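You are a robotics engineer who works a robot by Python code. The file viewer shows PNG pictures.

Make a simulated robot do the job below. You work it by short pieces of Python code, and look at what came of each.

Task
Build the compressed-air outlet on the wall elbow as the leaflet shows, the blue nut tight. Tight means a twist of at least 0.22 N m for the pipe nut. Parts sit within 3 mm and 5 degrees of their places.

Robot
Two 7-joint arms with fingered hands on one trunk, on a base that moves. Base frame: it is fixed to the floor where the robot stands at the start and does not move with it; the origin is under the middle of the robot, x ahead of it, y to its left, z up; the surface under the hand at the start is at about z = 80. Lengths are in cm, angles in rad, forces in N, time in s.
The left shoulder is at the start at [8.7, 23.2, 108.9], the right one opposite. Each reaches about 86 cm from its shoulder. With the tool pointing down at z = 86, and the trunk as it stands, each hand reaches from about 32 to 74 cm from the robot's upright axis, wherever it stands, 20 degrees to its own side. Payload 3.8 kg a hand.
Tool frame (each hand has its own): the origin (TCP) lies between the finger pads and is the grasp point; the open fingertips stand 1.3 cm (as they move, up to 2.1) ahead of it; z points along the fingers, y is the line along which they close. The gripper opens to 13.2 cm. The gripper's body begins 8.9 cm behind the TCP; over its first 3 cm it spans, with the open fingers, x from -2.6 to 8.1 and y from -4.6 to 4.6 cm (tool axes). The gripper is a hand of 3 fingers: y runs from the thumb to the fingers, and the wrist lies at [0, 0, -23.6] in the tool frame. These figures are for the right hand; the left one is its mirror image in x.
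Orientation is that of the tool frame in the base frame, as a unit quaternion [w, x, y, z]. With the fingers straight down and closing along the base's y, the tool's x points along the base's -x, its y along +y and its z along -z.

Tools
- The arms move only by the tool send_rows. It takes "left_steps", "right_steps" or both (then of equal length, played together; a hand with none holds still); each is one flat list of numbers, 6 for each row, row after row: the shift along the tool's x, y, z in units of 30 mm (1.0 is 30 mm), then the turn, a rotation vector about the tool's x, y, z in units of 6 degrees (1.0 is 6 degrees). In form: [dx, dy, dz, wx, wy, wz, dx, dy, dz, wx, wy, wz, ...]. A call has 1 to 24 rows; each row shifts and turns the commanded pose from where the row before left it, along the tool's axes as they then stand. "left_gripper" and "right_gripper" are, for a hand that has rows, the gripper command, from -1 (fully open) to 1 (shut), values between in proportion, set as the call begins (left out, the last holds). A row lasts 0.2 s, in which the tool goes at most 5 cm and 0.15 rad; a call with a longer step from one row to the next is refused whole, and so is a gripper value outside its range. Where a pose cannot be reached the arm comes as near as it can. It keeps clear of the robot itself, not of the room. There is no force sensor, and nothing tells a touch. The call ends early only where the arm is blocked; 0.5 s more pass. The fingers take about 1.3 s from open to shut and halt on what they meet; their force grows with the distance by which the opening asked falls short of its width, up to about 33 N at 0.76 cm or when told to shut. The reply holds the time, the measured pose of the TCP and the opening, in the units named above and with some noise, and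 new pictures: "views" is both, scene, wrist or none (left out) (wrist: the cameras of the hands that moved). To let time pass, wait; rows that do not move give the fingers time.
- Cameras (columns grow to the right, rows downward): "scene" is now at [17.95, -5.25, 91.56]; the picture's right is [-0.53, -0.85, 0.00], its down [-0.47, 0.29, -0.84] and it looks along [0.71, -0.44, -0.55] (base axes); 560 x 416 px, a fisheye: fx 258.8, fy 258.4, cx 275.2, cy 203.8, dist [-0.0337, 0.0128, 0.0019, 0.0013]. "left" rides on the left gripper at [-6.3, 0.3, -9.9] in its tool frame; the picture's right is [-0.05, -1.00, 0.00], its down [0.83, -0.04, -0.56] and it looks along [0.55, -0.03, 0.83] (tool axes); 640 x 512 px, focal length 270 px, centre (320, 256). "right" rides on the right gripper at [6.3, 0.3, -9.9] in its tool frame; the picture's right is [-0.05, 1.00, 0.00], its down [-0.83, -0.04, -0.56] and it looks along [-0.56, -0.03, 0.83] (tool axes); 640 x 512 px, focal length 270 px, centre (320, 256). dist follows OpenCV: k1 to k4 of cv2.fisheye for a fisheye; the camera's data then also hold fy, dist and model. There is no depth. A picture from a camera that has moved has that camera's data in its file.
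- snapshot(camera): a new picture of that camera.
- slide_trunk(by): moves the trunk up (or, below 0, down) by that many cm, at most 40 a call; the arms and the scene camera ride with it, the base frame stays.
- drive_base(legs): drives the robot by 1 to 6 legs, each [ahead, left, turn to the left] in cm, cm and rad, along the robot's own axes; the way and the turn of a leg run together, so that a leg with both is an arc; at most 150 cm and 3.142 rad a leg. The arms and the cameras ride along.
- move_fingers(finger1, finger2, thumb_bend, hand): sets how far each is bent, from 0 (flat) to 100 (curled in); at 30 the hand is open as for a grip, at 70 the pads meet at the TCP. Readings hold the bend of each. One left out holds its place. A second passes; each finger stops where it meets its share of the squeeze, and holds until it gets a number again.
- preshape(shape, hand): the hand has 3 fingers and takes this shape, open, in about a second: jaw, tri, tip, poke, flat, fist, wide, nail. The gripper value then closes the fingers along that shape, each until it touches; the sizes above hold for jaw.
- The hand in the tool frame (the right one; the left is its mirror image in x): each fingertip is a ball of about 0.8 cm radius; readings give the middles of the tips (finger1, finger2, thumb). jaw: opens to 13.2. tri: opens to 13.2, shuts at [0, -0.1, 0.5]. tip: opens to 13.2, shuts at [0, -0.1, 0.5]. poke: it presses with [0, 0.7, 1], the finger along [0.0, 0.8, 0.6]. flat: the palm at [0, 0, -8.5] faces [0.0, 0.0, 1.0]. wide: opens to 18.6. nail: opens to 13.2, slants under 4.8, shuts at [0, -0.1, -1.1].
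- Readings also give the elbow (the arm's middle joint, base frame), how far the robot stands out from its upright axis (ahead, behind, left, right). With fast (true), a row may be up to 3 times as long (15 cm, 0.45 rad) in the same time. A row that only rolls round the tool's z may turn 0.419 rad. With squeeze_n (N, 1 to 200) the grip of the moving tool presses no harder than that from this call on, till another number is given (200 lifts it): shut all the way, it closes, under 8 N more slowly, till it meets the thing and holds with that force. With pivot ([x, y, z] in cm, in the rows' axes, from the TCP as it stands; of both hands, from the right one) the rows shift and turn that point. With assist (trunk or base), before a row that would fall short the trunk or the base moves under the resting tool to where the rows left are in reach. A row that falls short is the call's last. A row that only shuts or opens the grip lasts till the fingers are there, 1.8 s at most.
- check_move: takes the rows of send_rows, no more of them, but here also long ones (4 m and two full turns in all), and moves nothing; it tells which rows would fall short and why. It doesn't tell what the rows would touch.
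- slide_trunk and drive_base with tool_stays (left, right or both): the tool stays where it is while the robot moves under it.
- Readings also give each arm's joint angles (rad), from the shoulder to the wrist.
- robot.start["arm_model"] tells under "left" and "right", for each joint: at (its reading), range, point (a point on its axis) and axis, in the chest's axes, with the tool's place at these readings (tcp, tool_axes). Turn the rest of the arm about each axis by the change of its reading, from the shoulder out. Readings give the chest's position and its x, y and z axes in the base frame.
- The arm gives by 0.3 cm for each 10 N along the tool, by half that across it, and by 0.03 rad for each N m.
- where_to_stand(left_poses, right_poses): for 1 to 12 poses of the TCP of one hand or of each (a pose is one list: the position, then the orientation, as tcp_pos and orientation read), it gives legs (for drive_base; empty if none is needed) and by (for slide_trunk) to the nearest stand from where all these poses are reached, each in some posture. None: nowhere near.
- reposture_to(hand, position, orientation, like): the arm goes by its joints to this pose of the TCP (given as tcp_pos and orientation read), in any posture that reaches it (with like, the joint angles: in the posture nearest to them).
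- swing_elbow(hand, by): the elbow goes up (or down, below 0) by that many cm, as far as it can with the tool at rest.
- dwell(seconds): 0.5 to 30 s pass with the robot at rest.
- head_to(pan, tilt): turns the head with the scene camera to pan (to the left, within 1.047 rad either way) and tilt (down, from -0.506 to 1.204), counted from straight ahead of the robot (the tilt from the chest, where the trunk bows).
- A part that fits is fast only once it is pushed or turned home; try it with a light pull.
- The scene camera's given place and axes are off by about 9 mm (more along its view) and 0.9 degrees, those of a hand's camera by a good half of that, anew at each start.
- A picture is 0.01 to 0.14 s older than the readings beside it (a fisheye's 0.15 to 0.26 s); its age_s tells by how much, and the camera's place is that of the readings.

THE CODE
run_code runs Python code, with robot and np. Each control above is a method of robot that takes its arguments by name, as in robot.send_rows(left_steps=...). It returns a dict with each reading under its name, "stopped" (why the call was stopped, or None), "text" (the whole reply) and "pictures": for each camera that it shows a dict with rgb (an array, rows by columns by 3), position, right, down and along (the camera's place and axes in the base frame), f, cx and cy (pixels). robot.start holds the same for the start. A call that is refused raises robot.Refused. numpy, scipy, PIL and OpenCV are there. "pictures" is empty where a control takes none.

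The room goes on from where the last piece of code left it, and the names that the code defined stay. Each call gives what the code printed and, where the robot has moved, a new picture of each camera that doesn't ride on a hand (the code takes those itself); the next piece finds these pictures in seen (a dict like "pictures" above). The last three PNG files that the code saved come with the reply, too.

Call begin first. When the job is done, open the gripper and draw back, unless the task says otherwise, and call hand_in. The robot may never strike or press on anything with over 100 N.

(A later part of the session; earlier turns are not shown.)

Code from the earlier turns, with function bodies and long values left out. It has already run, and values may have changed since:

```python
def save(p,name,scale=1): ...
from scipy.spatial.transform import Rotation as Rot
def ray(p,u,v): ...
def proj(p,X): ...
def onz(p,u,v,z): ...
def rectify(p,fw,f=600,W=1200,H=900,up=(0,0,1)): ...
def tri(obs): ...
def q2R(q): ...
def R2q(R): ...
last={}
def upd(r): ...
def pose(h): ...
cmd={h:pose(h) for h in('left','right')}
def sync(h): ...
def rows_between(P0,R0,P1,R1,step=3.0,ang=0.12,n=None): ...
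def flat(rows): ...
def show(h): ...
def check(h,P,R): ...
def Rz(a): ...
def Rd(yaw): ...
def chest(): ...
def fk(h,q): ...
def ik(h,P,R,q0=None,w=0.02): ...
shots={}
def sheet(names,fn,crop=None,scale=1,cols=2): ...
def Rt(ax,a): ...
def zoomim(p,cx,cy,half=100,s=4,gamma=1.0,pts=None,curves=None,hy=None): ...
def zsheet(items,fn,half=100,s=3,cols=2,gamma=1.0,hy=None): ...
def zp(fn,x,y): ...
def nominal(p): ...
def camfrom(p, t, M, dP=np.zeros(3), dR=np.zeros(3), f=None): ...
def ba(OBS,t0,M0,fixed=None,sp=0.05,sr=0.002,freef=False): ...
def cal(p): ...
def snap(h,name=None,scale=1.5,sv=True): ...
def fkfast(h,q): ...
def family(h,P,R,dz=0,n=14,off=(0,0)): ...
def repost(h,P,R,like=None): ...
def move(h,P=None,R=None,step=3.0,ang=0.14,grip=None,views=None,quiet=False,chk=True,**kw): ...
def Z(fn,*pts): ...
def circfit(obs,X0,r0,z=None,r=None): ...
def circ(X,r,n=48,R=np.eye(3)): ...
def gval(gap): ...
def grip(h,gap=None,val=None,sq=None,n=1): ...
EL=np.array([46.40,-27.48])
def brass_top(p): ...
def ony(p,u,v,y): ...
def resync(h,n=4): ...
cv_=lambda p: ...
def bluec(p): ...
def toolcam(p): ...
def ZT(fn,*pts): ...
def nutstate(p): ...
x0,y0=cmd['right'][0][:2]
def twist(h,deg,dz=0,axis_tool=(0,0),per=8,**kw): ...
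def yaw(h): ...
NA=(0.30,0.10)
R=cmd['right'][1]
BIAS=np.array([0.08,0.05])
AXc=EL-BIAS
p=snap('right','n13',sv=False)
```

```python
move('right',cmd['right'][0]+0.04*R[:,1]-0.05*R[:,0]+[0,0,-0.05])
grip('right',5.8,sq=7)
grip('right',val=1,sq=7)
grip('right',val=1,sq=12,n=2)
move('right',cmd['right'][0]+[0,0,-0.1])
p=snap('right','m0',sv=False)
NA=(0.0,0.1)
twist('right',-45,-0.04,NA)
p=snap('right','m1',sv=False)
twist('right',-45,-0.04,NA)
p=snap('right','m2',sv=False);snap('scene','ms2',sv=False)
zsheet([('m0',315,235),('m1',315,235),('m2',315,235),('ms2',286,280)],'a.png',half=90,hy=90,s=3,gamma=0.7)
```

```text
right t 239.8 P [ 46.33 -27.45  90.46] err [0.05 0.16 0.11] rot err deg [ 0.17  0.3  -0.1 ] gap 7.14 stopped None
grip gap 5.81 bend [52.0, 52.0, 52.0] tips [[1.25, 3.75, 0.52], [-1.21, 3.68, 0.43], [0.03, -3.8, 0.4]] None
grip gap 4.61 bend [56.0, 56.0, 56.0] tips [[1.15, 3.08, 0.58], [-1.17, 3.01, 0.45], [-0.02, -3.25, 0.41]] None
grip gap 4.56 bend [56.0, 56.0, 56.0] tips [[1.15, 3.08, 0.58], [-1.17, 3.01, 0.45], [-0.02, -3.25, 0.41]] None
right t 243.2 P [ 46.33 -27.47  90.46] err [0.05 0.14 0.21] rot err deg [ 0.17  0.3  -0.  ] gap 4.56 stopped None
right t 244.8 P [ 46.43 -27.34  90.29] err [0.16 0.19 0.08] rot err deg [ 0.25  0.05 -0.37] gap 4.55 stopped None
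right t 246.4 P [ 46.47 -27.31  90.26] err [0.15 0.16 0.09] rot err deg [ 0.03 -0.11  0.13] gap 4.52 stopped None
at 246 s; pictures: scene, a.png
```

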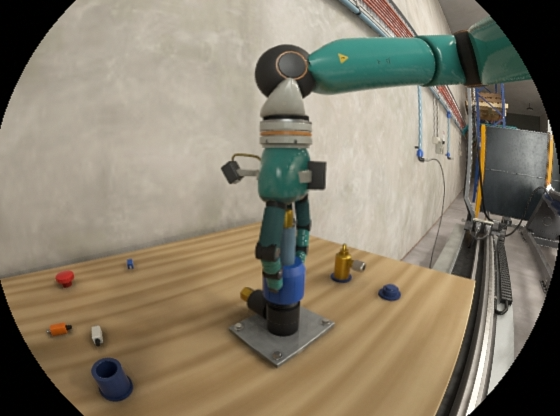

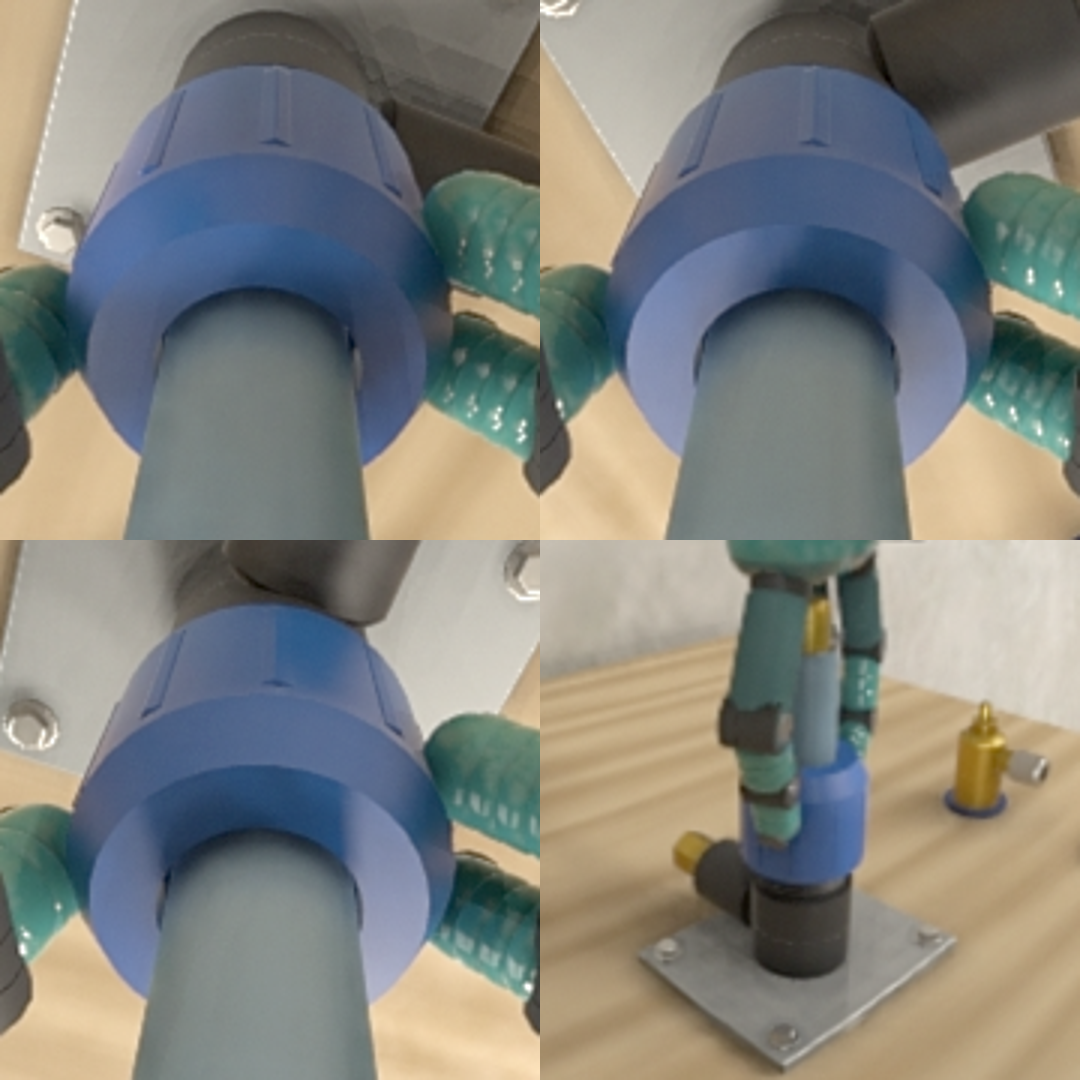

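```python
def yawerr(h):
    return np.degrees(Rot.from_matrix(pose(h)[1]@cmd[h][1].T).as_rotvec()[2])
names=[]
for k in range(5):
    twist('right',-44,-0.05,NA)
    p=snap('right','m%d'%(k+3),sv=False);names.append('m%d'%(k+3));print('   yaw',round(yaw('right')),'z',p['tcp'][0].round(2),nutstate(p),last["right joints allow a turn about the tool's z of"])
    if yawerr('right')>0.7: break
snap('scene','ms2',sv=False)
zsheet([(n,315,235) for n in names]+[('ms2',286,280)],'a.png',half=80,hy=90,s=3,gamma=0.7,cols=3)
```

```text
right t 248.0 P [ 46.5  -27.41  90.35] err [0.1  0.05 0.23] rot err deg [ 0.24  0.09 -0.36] gap 4.52 stopped None
   yaw 166 z [ 46.44 -27.42  90.31] (167, 255, 366) [3.142, -2.618]
right t 249.5 P [ 46.55 -27.45  90.31] err [0.09 0.06 0.24] rot err deg [0.06 0.1  0.  ] gap 4.52 stopped None
   yaw 122 z [ 46.49 -27.47  90.24] (167, 253, 371) [2.443, -3.491]
right t 251.0 P [ 46.54 -27.49  90.27] err [0.07 0.09 0.25] rot err deg [-0.23  0.11 -0.18] gap 4.53 stopped None
   yaw 78 z [ 46.52 -27.53  90.22] (166, 250, 375) [1.745, -4.189]
right t 252.5 P [ 46.36 -27.54  90.26] err [-0.07  0.1   0.29] rot err deg [ 0.11  0.03 -0.03] gap 4.55 stopped None
   yaw 34 z [ 46.43 -27.62  90.17] (166, 248, 373) [0.873, -4.887]
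right t 254.0 P [ 46.52 -27.55  90.03] err [0.17 0.11 0.11] rot err deg [ 0.24  0.09 -0.1 ] gap 4.55 stopped None
   yaw -10 z [ 46.52 -27.59  90.07] (167, 247, 361) [0.175, -5.76]
at 254 s; pictures: scene, a.png
```

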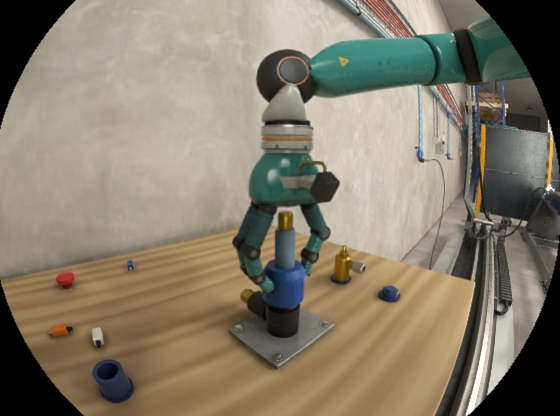

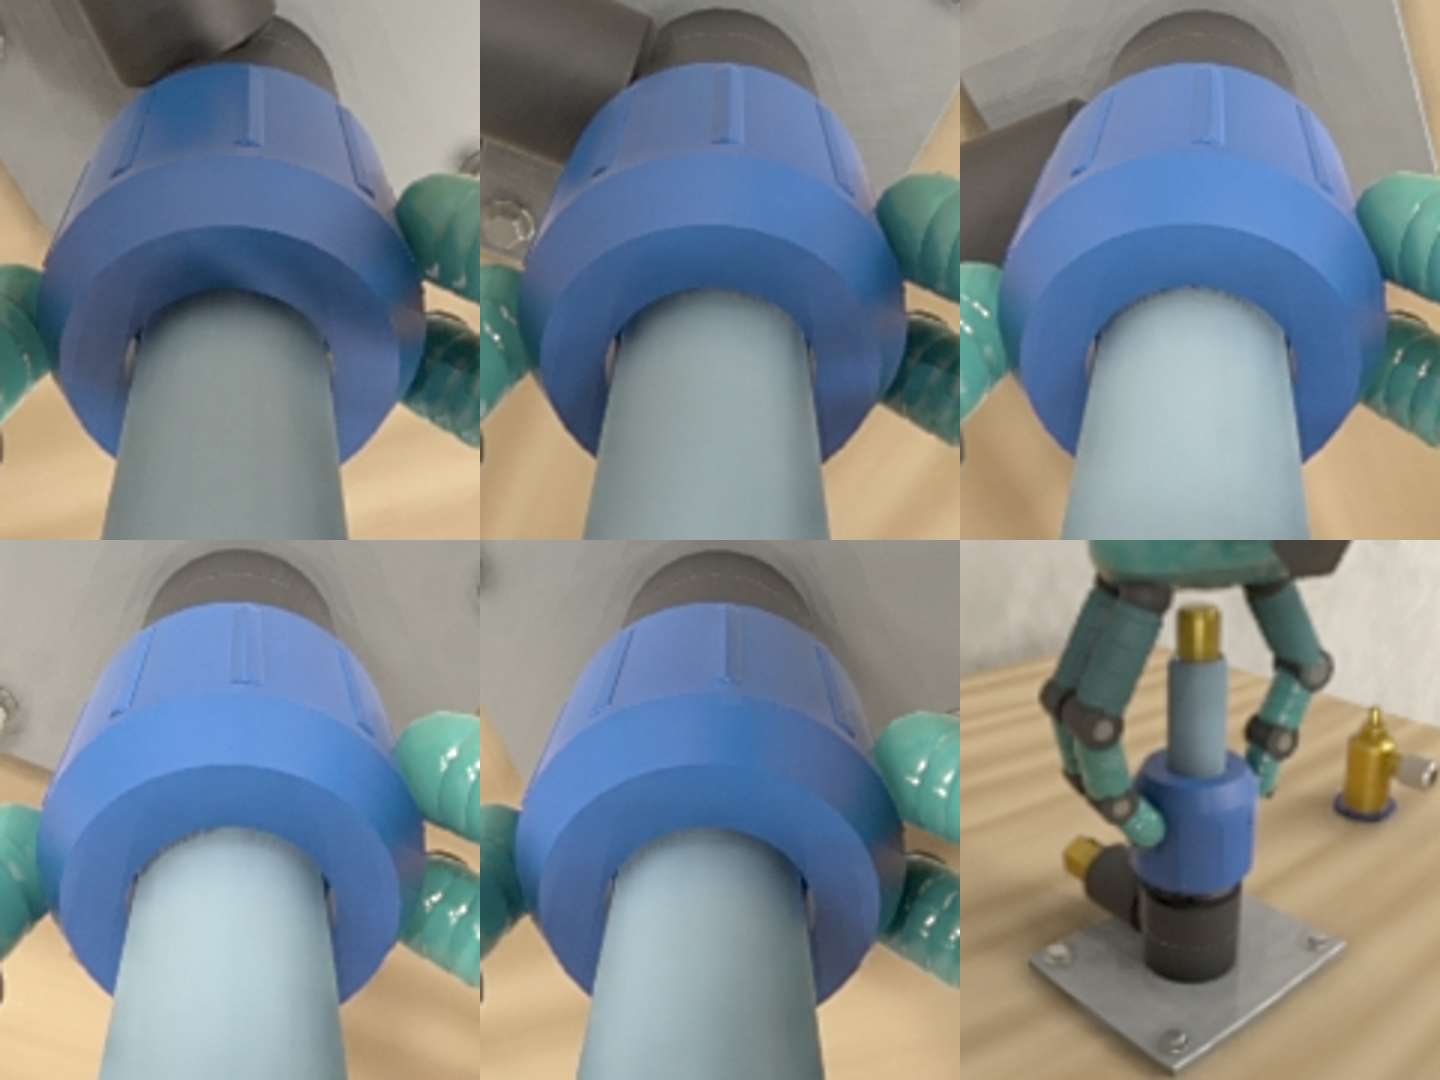

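```python
AXc=np.array([46.33,-27.58])
def stroke(zc,tag,sq=12,total=308,pitch=0.34):
    grip('right',7.0,n=2)
    R_=cmd['right'][1]
    move('right',np.r_[AXc,zc]-0.1*R_[:,1],R_,quiet=True)
    y=yaw('right')%360;y=y-360 if y>330 else y
    twist('right',300-y,0,NA)
    grip('right',5.7,sq=7)
    grip('right',val=1,sq=7)
    grip('right',val=1,sq=sq,n=2)
    names=[tag+'_'];p=snap('right',names[0],sv=False);print('   start',p['tcp'][0].round(2))
    tight=False
    for k in range(int(round(total/44))):
        twist('right',-44,-pitch*44/360,NA)
        n=tag+str(k);p=snap('right',n,sv=False);names.append(n)
        if yawerr('right')>0.6: tight=True;break
    snap('scene',tag+'s',sv=False)
    zsheet([(n,315,215) for n in names]+[(tag+'s',286,275)],'a.png',half=72,hy=72,s=3,gamma=0.7,cols=3)
    return tight,k
print(stroke(90.12,'sb'))
```

```text
grip gap 6.99 bend [49.0, 49.0, 49.0] tips [[1.11, 4.38, 0.6], [-1.16, 4.18, 0.53], [-0.01, -4.42, 0.32]] None
right t 264.7 P [ 46.35 -27.62  90.13] err [0.11 0.01 0.01] rot err deg [0.02 0.26 0.25] gap 7.0 stopped None
grip gap 5.59 bend [53.0, 53.0, 53.0] tips [[1.19, 3.48, 0.41], [-1.18, 3.69, 0.5], [0.06, -3.69, 0.4]] None
grip gap 4.69 bend [56.0, 55.0, 56.0] tips [[1.27, 3.14, 0.52], [-1.24, 3.2, 0.54], [0.02, -3.21, 0.39]] None
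grip gap 4.61 bend [56.0, 56.0, 56.0] tips [[1.27, 3.14, 0.52], [-1.24, 3.2, 0.54], [0.0, -3.16, 0.4]] None
   start [ 46.29 -27.56  90.1 ]
right t 269.2 P [ 46.47 -27.45  90.04] err [ 0.24  0.11 -0.04] rot err deg [ 0.05 -0.25  0.19] gap 4.61 stopped None
right t 270.7 P [ 46.36 -27.45  90.04] err [0.08 0.05 0.  ] rot err deg [0.11 0.03 0.3 ] gap 4.61 stopped None
right t 272.2 P [ 46.52 -27.34  89.95] err [ 0.17  0.14 -0.05] rot err deg [0.35 0.08 0.07] gap 4.59 stopped None
right t 274.0 P [ 46.61 -27.44  89.78] err [ 0.2   0.08 -0.17] rot err deg [-0.05  0.15 -0.21] gap 4.59 stopped None
right t 275.6 P [ 46.52 -27.51  89.88] err [ 0.09  0.09 -0.03] rot err deg [0.18 0.15 0.02] gap 4.56 stopped None
right t 277.1 P [ 46.35 -27.65  89.81] err [-0.04  0.01 -0.06] rot err deg [ 0.14 -0.07  0.58] gap 4.56 stopped None
right t 278.7 P [ 46.31 -27.72  89.78] err [-0.01 -0.04 -0.05] rot err deg [-0.01 -0.11  0.2 ] gap 4.56 stopped None
(False, 6)
at 279 s; pictures: scene, a.png
```

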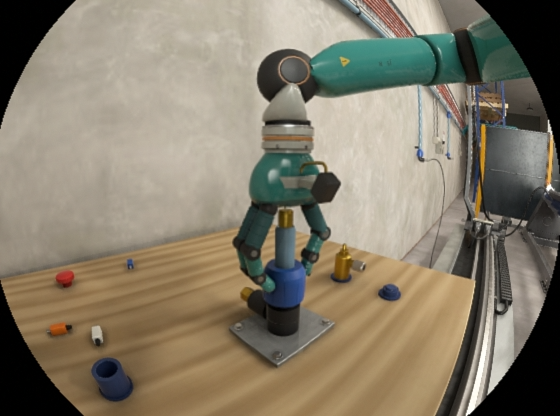

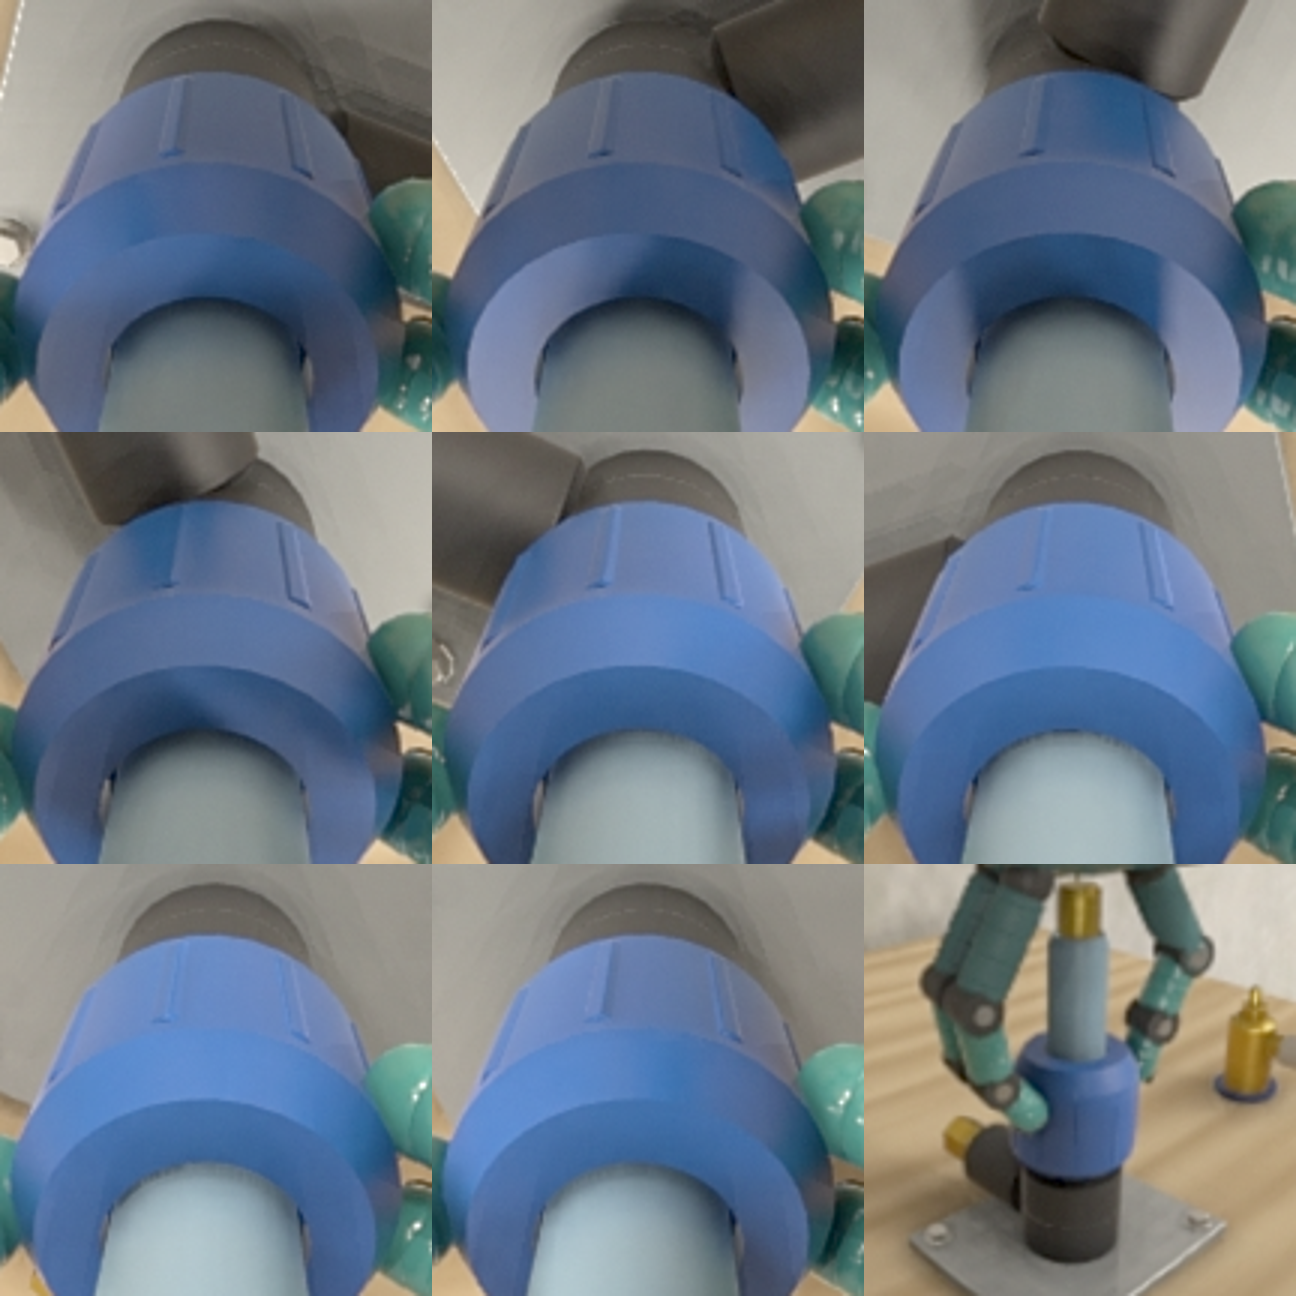

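```python
print(stroke(90.0,'sc',pitch=0.38))
```

```text
grip gap 6.93 bend [49.0, 49.0, 49.0] tips [[1.19, 4.32, 0.53], [-1.23, 4.32, 0.63], [-0.01, -4.38, 0.39]] None
right t 289.1 P [ 46.34 -27.48  89.74] err [ 0.1   0.15 -0.26] rot err deg [ 0.26 -0.02  0.51] gap 6.93 stopped None
grip gap 5.69 bend [53.0, 53.0, 53.0] tips [[1.17, 3.55, 0.48], [-1.21, 3.46, 0.45], [-0.03, -3.89, 0.46]] None
grip gap 4.72 bend [56.0, 56.0, 56.0] tips [[1.18, 3.09, 0.51], [-1.15, 3.21, 0.49], [0.0, -3.13, 0.33]] None
grip gap 4.65 bend [56.0, 56.0, 56.0] tips [[1.18, 3.09, 0.51], [-1.15, 3.19, 0.51], [0.0, -3.13, 0.33]] None
   start [ 46.29 -27.51  89.8 ]
right t 293.6 P [ 46.43 -27.41  89.81] err [ 0.2   0.15 -0.14] rot err deg [ 0.16 -0.02  0.35] gap 4.63 stopped None
right t 295.1 P [ 46.44 -27.46  89.72] err [ 0.16  0.04 -0.19] rot err deg [ 0.25 -0.05  0.52] gap 4.63 stopped None
right t 296.6 P [ 46.54 -27.28  89.61] err [ 0.19  0.2  -0.25] rot err deg [0.25 0.2  0.41] gap 4.62 stopped None
right t 298.2 P [ 46.51 -27.55  89.58] err [ 0.1  -0.03 -0.23] rot err deg [0.15 0.05 0.46] gap 4.62 stopped None
right t 299.7 P [ 46.6  -27.57  89.52] err [ 0.17  0.03 -0.25] rot err deg [-0.01 -0.16  0.34] gap 4.62 stopped None
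right t 301.2 P [ 46.36 -27.5   89.62] err [-0.03  0.16 -0.1 ] rot err deg [-0.04  0.11  0.36] gap 4.62 stopped None
right t 302.7 P [ 46.39 -27.54  89.51] err [ 0.07  0.14 -0.16] rot err deg [0.13 0.22 0.32] gap 4.62 stopped None
(False, 6)
at 303 s; pictures: scene, a.png
```

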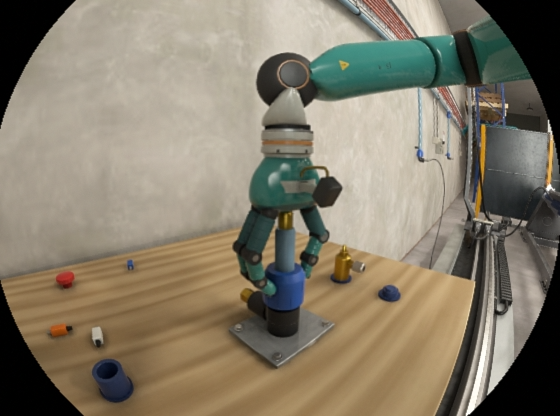

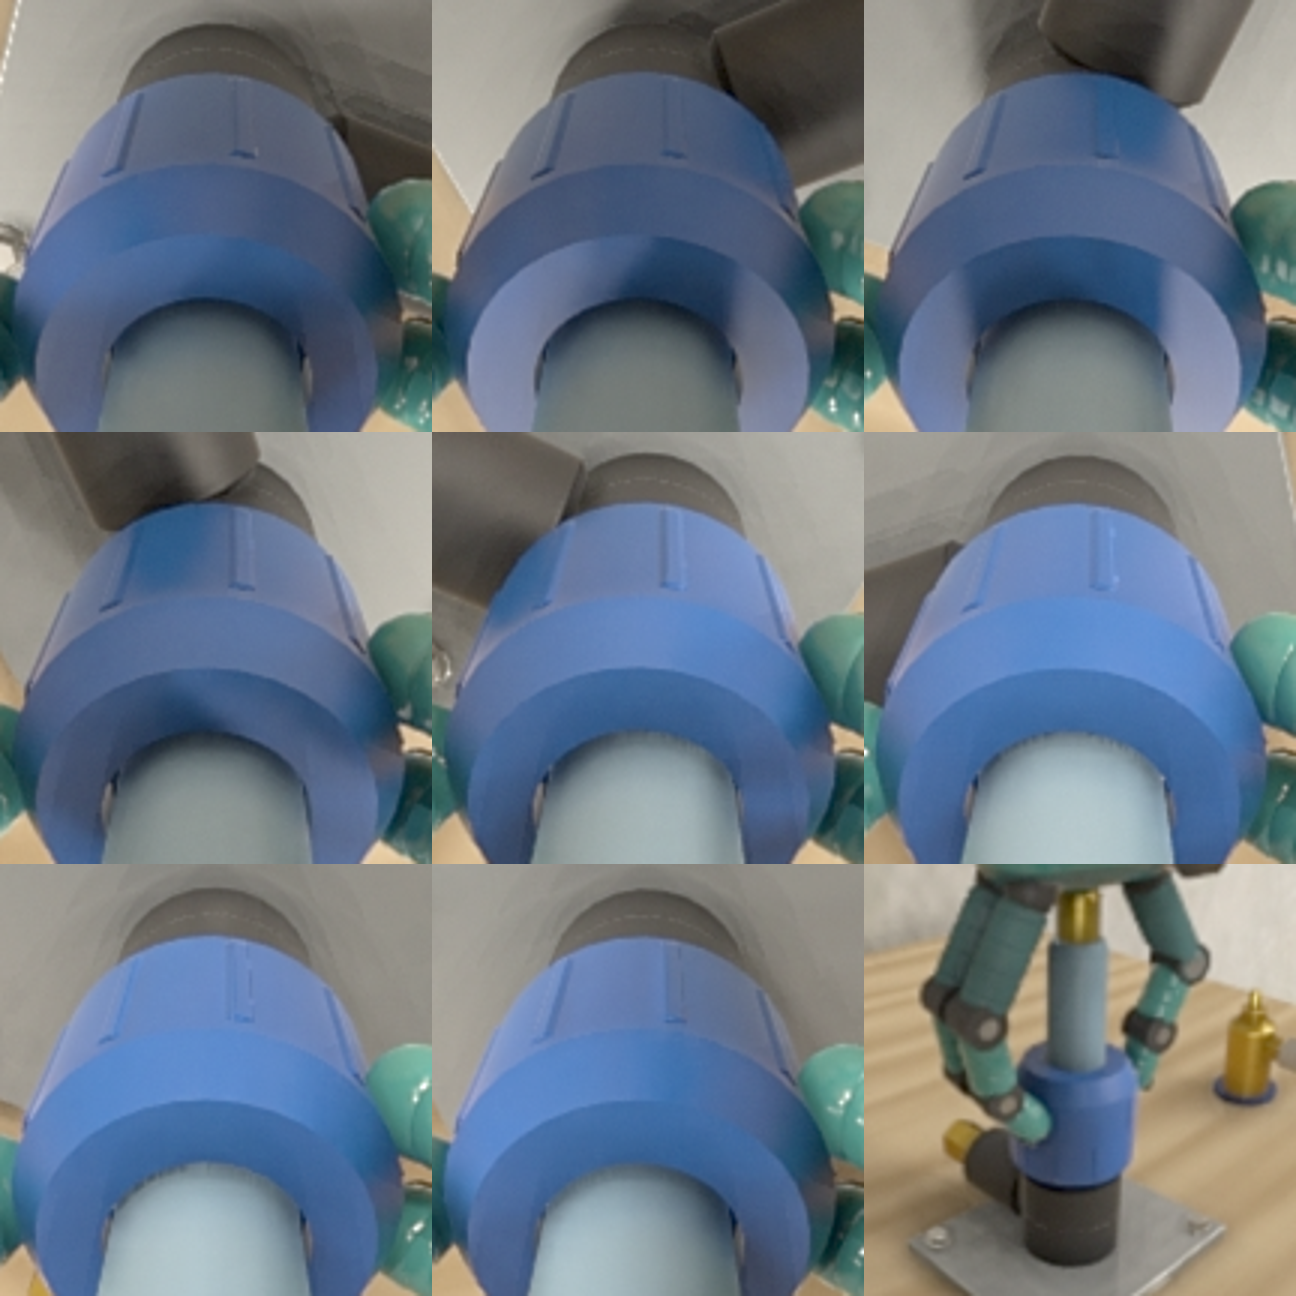

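```python
grip('right',7.0,n=2)
move('right',cmd['right'][0]+[0,0,0.4])
twist('right',300-yaw('right'),0,NA)
p=snap('right','sd_',sv=False);print(p['tcp'][0],cmd['right'][0])
R=cmd['right'][1]
tgt=np.r_[46.40,-27.50,89.80]-0.1*R[:,1]
move('right',cmd['right'][0]+(tgt-p['tcp'][0]))
p=snap('right','sd_',sv=False);print(p['tcp'][0])
grip('right',5.7,sq=7)
grip('right',val=1,sq=7)
grip('right',val=1,sq=12,n=2)
p=snap('right','sd_',sv=False);print(p['tcp'][0],yawerr('right'))
names=['sd_']
for k in range(7):
    twist('right',-22,-0.02,NA,per=5.5)
    n='sd%d'%k;p=snap('right',n,sv=False);names.append(n)
    if yawerr('right')>0.95: break
snap('scene','sds',sv=False)
zsheet([(n,315,215) for n in names]+[('sds',286,265)],'a.png',half=72,hy=72,s=3,gamma=0.7,cols=3)
```

```text
grip gap 6.89 bend [49.0, 49.0, 49.0] tips [[1.16, 4.2, 0.47], [-1.22, 4.29, 0.53], [0.0, -4.37, 0.38]] None
right t 304.7 P [ 46.46 -27.47  89.86] err [ 0.14  0.21 -0.21] rot err deg [ 0.11 -0.01  0.55] gap 6.91 stopped None
right t 313.3 P [ 46.29 -27.38  89.79] err [ 0.05  0.25 -0.28] rot err deg [0.02 0.26 0.67] gap 6.91 stopped None
[ 46.33706699 -27.43216088  89.7826355 ] [ 46.24339746 -27.63        90.07488889]
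right t 313.8 P [ 46.15 -27.61  89.82] err [-0.07  0.14 -0.27] rot err deg [0.11 0.2  0.57] gap 6.91 stopped None
[ 46.25724307 -27.64324419  89.82822743]
grip gap 5.54 bend [53.0, 53.0, 54.0] tips [[1.26, 3.61, 0.51], [-1.15, 3.57, 0.56], [-0.04, -3.61, 0.38]] None
grip gap 4.77 bend [56.0, 56.0, 56.0] tips [[1.28, 3.24, 0.48], [-1.27, 3.16, 0.49], [-0.01, -3.16, 0.44]] None
grip gap 4.65 bend [56.0, 56.0, 56.0] tips [[1.28, 3.24, 0.48], [-1.16, 3.17, 0.46], [-0.01, -3.16, 0.44]] None
[ 46.26840682 -27.6770541   89.81765189] 0.666568697511029
right t 318.5 P [ 46.15 -27.61  89.81] err [-0.06  0.1  -0.26] rot err deg [0.24 0.1  0.44] gap 4.64 stopped None
right t 319.6 P [ 46.17 -27.56  89.81] err [-0.04  0.11 -0.24] rot err deg [ 0.48 -0.06  0.35] gap 4.62 stopped None
right t 320.7 P [ 46.44 -27.47  89.7 ] err [ 0.21  0.17 -0.33] rot err deg [0.25 0.26 0.87] gap 4.59 stopped None
right t 321.8 P [ 46.47 -27.42  89.69] err [ 0.22  0.19 -0.32] rot err deg [0.22 0.06 0.77] gap 4.6 stopped None
right t 323.0 P [ 46.43 -27.34  89.76] err [ 0.14  0.26 -0.23] rot err deg [ 0.35 -0.08  0.67] gap 4.6 stopped None
right t 324.1 P [ 46.47 -27.34  89.77] err [ 0.14  0.26 -0.2 ] rot err deg [ 0.22 -0.14  0.86] gap 4.6 stopped None
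right t 325.2 P [ 46.48 -27.42  89.69] err [ 0.12  0.19 -0.26] rot err deg [-0.19  0.18  1.12] gap 4.56 stopped None
at 325 s; pictures: scene, a.png
```

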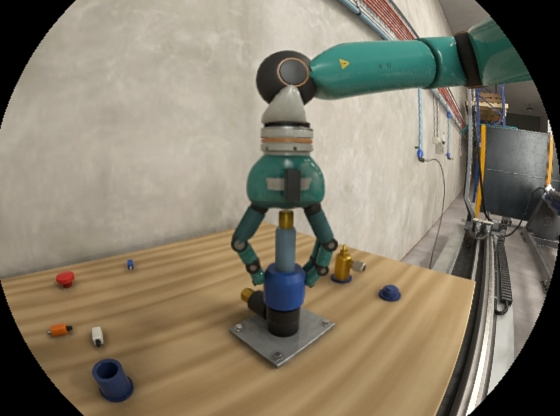

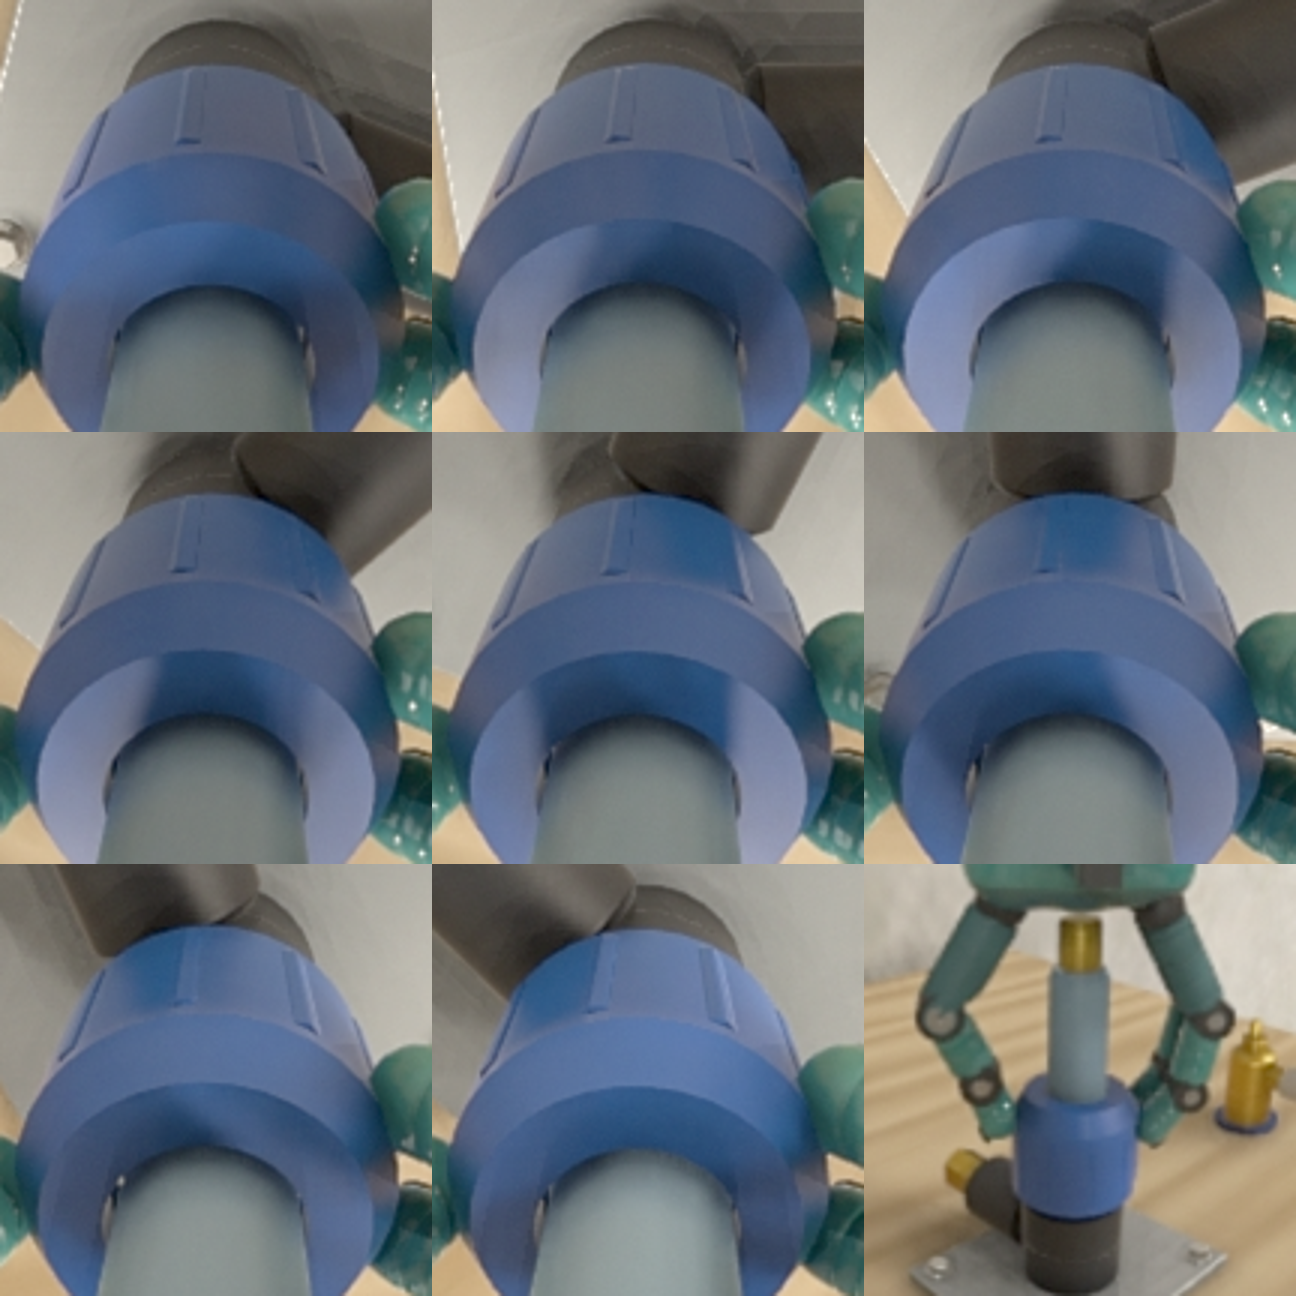

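```python
names=['sd6']
for k in range(5):
    twist('right',-10,-0.005,NA,per=3.4)
    n='se%d'%k;p=snap('right',n,sv=False);names.append(n)
    print('   lag (pic)',np.degrees(Rot.from_matrix(p['tcp'][1]@cmd['right'][1].T).as_rotvec()[2]).round(2))
    if yawerr('right')>1.9: break
zsheet([(n,315,215) for n in names],'a.png',half=72,hy=72,s=3,gamma=0.7,cols=3)
```

```text
right t 326.1 P [ 46.64 -27.55  89.68] err [ 0.26  0.08 -0.27] rot err deg [0.04 0.11 1.18] gap 4.52 stopped None
   lag (pic) 1.19
right t 327.1 P [ 46.63 -27.6   89.78] err [ 0.24  0.04 -0.16] rot err deg [0.   0.26 1.18] gap 4.48 stopped None
   lag (pic) 1.16
right t 327.9 P [ 46.65 -27.65  89.76] err [ 0.25  0.   -0.18] rot err deg [-0.1   0.06  1.64] gap 4.54 stopped None
   lag (pic) 1.68
right t 328.9 P [ 46.52 -27.5   89.86] err [ 0.12  0.17 -0.07] rot err deg [0.32 0.05 1.15] gap 4.58 stopped None
   lag (pic) 1.17
right t 329.8 P [ 46.54 -27.72  89.85] err [ 0.13 -0.03 -0.08] rot err deg [ 0.09 -0.08  1.38] gap 4.5 stopped None
   lag (pic) 1.37
at 330 s; pictures: scene, a.png
```

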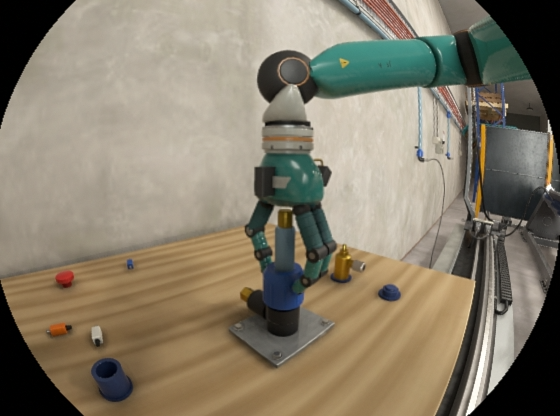

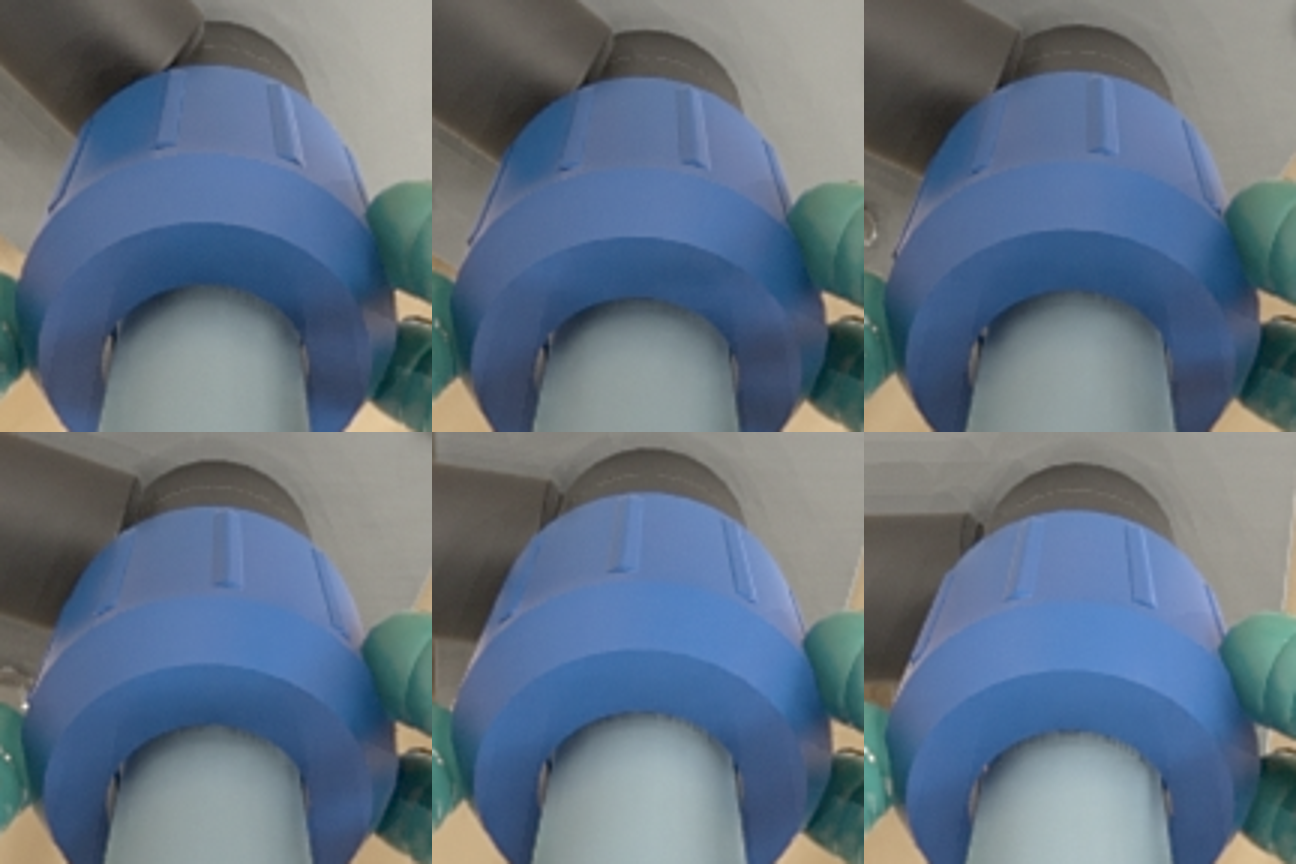

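```python
pa=snap('right','sf0',sv=False);ya=yawerr('right');ja=last['right_joint angles']
grip('right',7.0,n=3)
pb=snap('right','sf1',sv=False);yb=yawerr('right');show('right')
print('lag loaded',ya,'free',yb,'torque Nm',np.radians(ya-yb)/0.03, ja,last['right_joint angles'])
snap('scene','sfs',sv=False)
zsheet([('sf0',315,215),('sf1',315,215),('sfs',286,285)],'a.png',half=60,hy=72,s=4,gamma=0.6,cols=3)
```

```text
grip gap 7.02 bend [49.0, 49.0, 49.0] tips [[1.16, 4.33, 0.55], [-1.26, 4.28, 0.65], [0.01, -4.33, 0.41]] None
right t 331.9 P [ 46.44 -27.64  89.73] err [ 0.03  0.05 -0.2 ] rot err deg [0.08 0.09 0.65] gap 7.02 stopped None
lag loaded 1.3801625934334734 free 0.6472843230350807 torque Nm 0.4263712944924416 [1.62, 1.365, -1.492, 2.056, -1.536, 1.288, 0.906] [1.62, 1.361, -1.492, 2.054, -1.536, 1.286, 0.922]
at 332 s; pictures: scene, a.png
```

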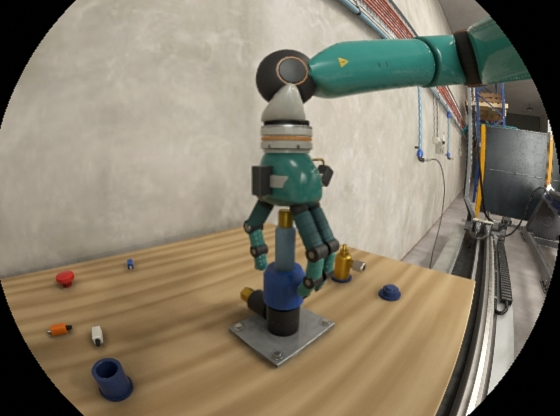

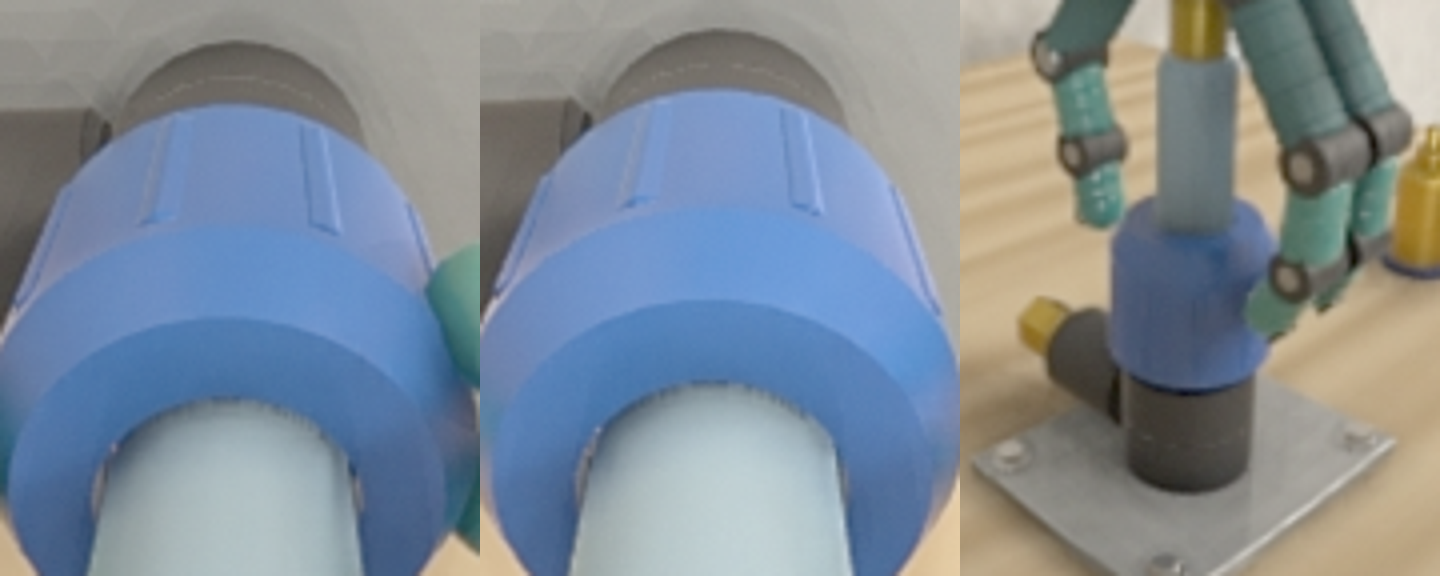

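```python
move('right',cmd['right'][0]+[0,0,13.5],step=2.5)
p=snap('right','q0',sv=False);s=snap('scene','qs0',sv=False)
cmd['right']=p['tcp']
V0=tri([(shots['o2'],310,402),(shots['r1'],563,73),(shots['e4'],347,386)]);print(V0);V0=V0[0]
move('right',[V0[0],V0[1],103],Rd(100))
move('right',[V0[0],V0[1],94],Rd(100));snap('right','v0',sv=False)
move('right',[V0[0],V0[1],94],Rd(186));snap('right','v1',sv=False)
move('right',[V0[0],V0[1],94],Rd(276));snap('right','v2',sv=False)
sheet(['v0','v1','v2','q0'],'a.png')
zsheet([('qs0',286,275)],'b.png',half=70,hy=80,s=6,gamma=0.7,cols=1)
```

```text
right t 333.5 P [ 46.7  -27.54 103.27] err [ 0.29  0.15 -0.16] rot err deg [0.08 0.09 0.65] gap 7.03 stopped None
(array([ 51.69534876, -47.0646097 ,  86.9898601 ]), [array([-1.4,  2.1]), array([-0.6,  1.8]), array([ 0.5, -1.5])])
right t 335.4 P [ 51.46 -47.27 103.06] err [-0.24 -0.21  0.06] rot err deg [ 0.48  0.04 -0.02] gap 7.03 stopped None
right t 336.4 P [ 51.52 -47.13  94.07] err [-0.18 -0.07  0.07] rot err deg [ 0.24  0.1  -0.18] gap 7.03 stopped None
right t 339.0 P [ 51.49 -47.21  93.89] err [-0.21 -0.15 -0.11] rot err deg [-0.01  0.11  0.07] gap 7.03 stopped None
right t 341.7 P [ 51.63 -47.26  93.83] err [-0.07 -0.2  -0.17] rot err deg [ 0.01 -0.16  0.16] gap 7.03 stopped None
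at 342 s; pictures: scene, a.png, b.png
```

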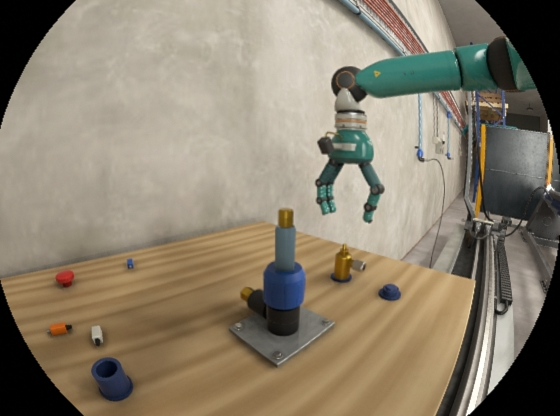

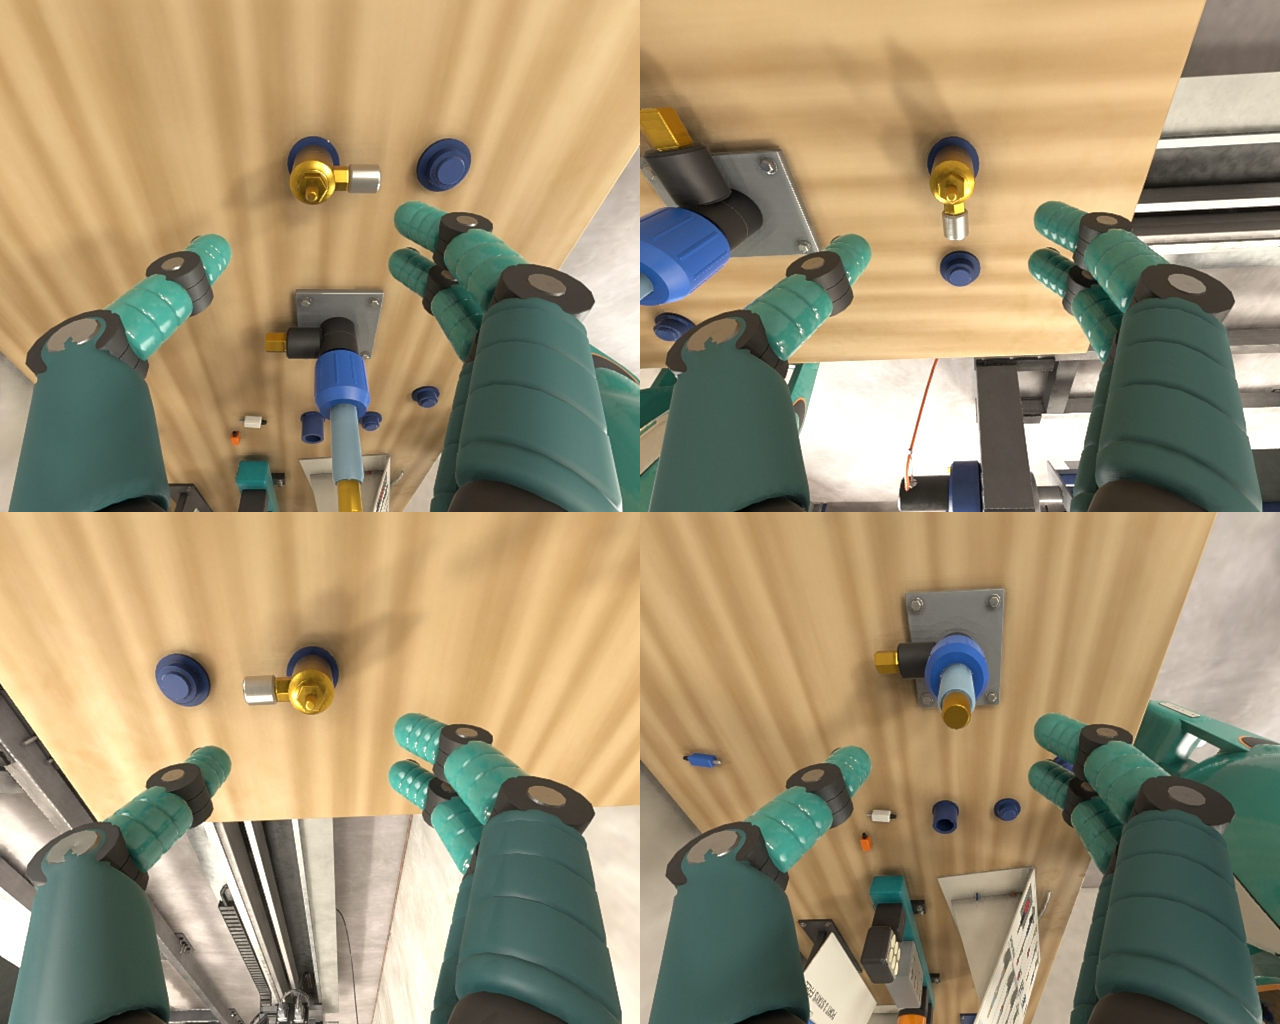

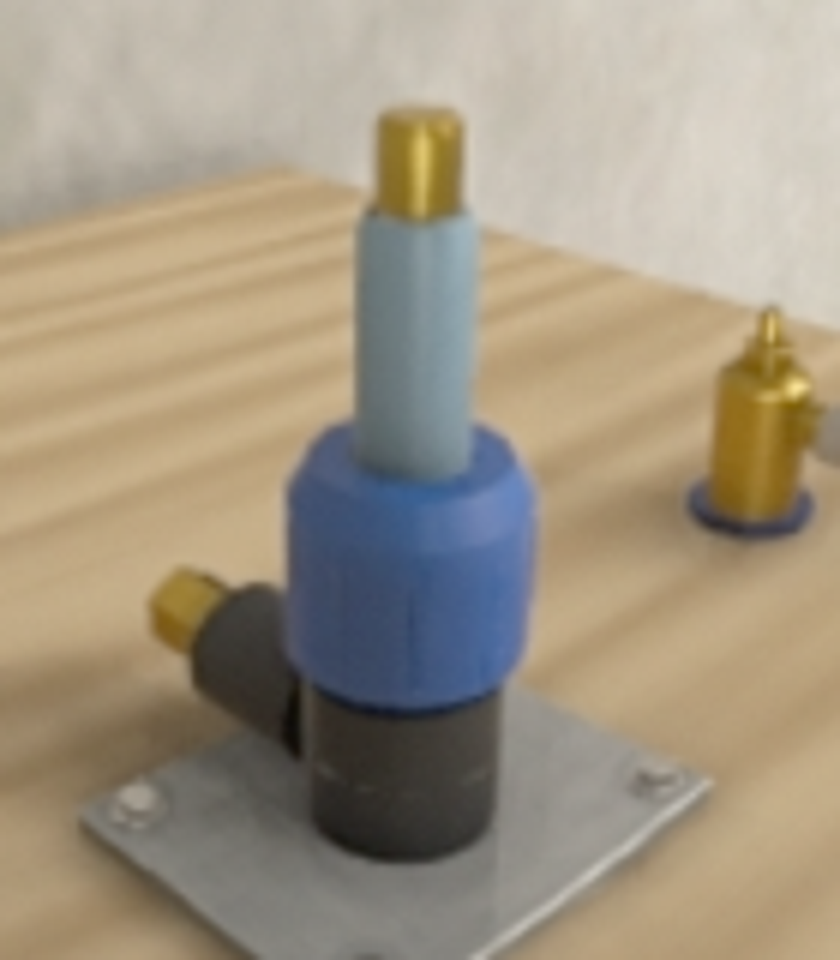

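```python
zsheet([('v0',332,172),('v1',315,190),('v2',295,170),('o2',311,355)],'a.png',half=58,hy=58,s=6)
zsheet([('e4',330,352),('s0',366,92)],'b.png',half=45,hy=45,s=8)
```

```text
at 342 s; pictures: a.png, b.png
```

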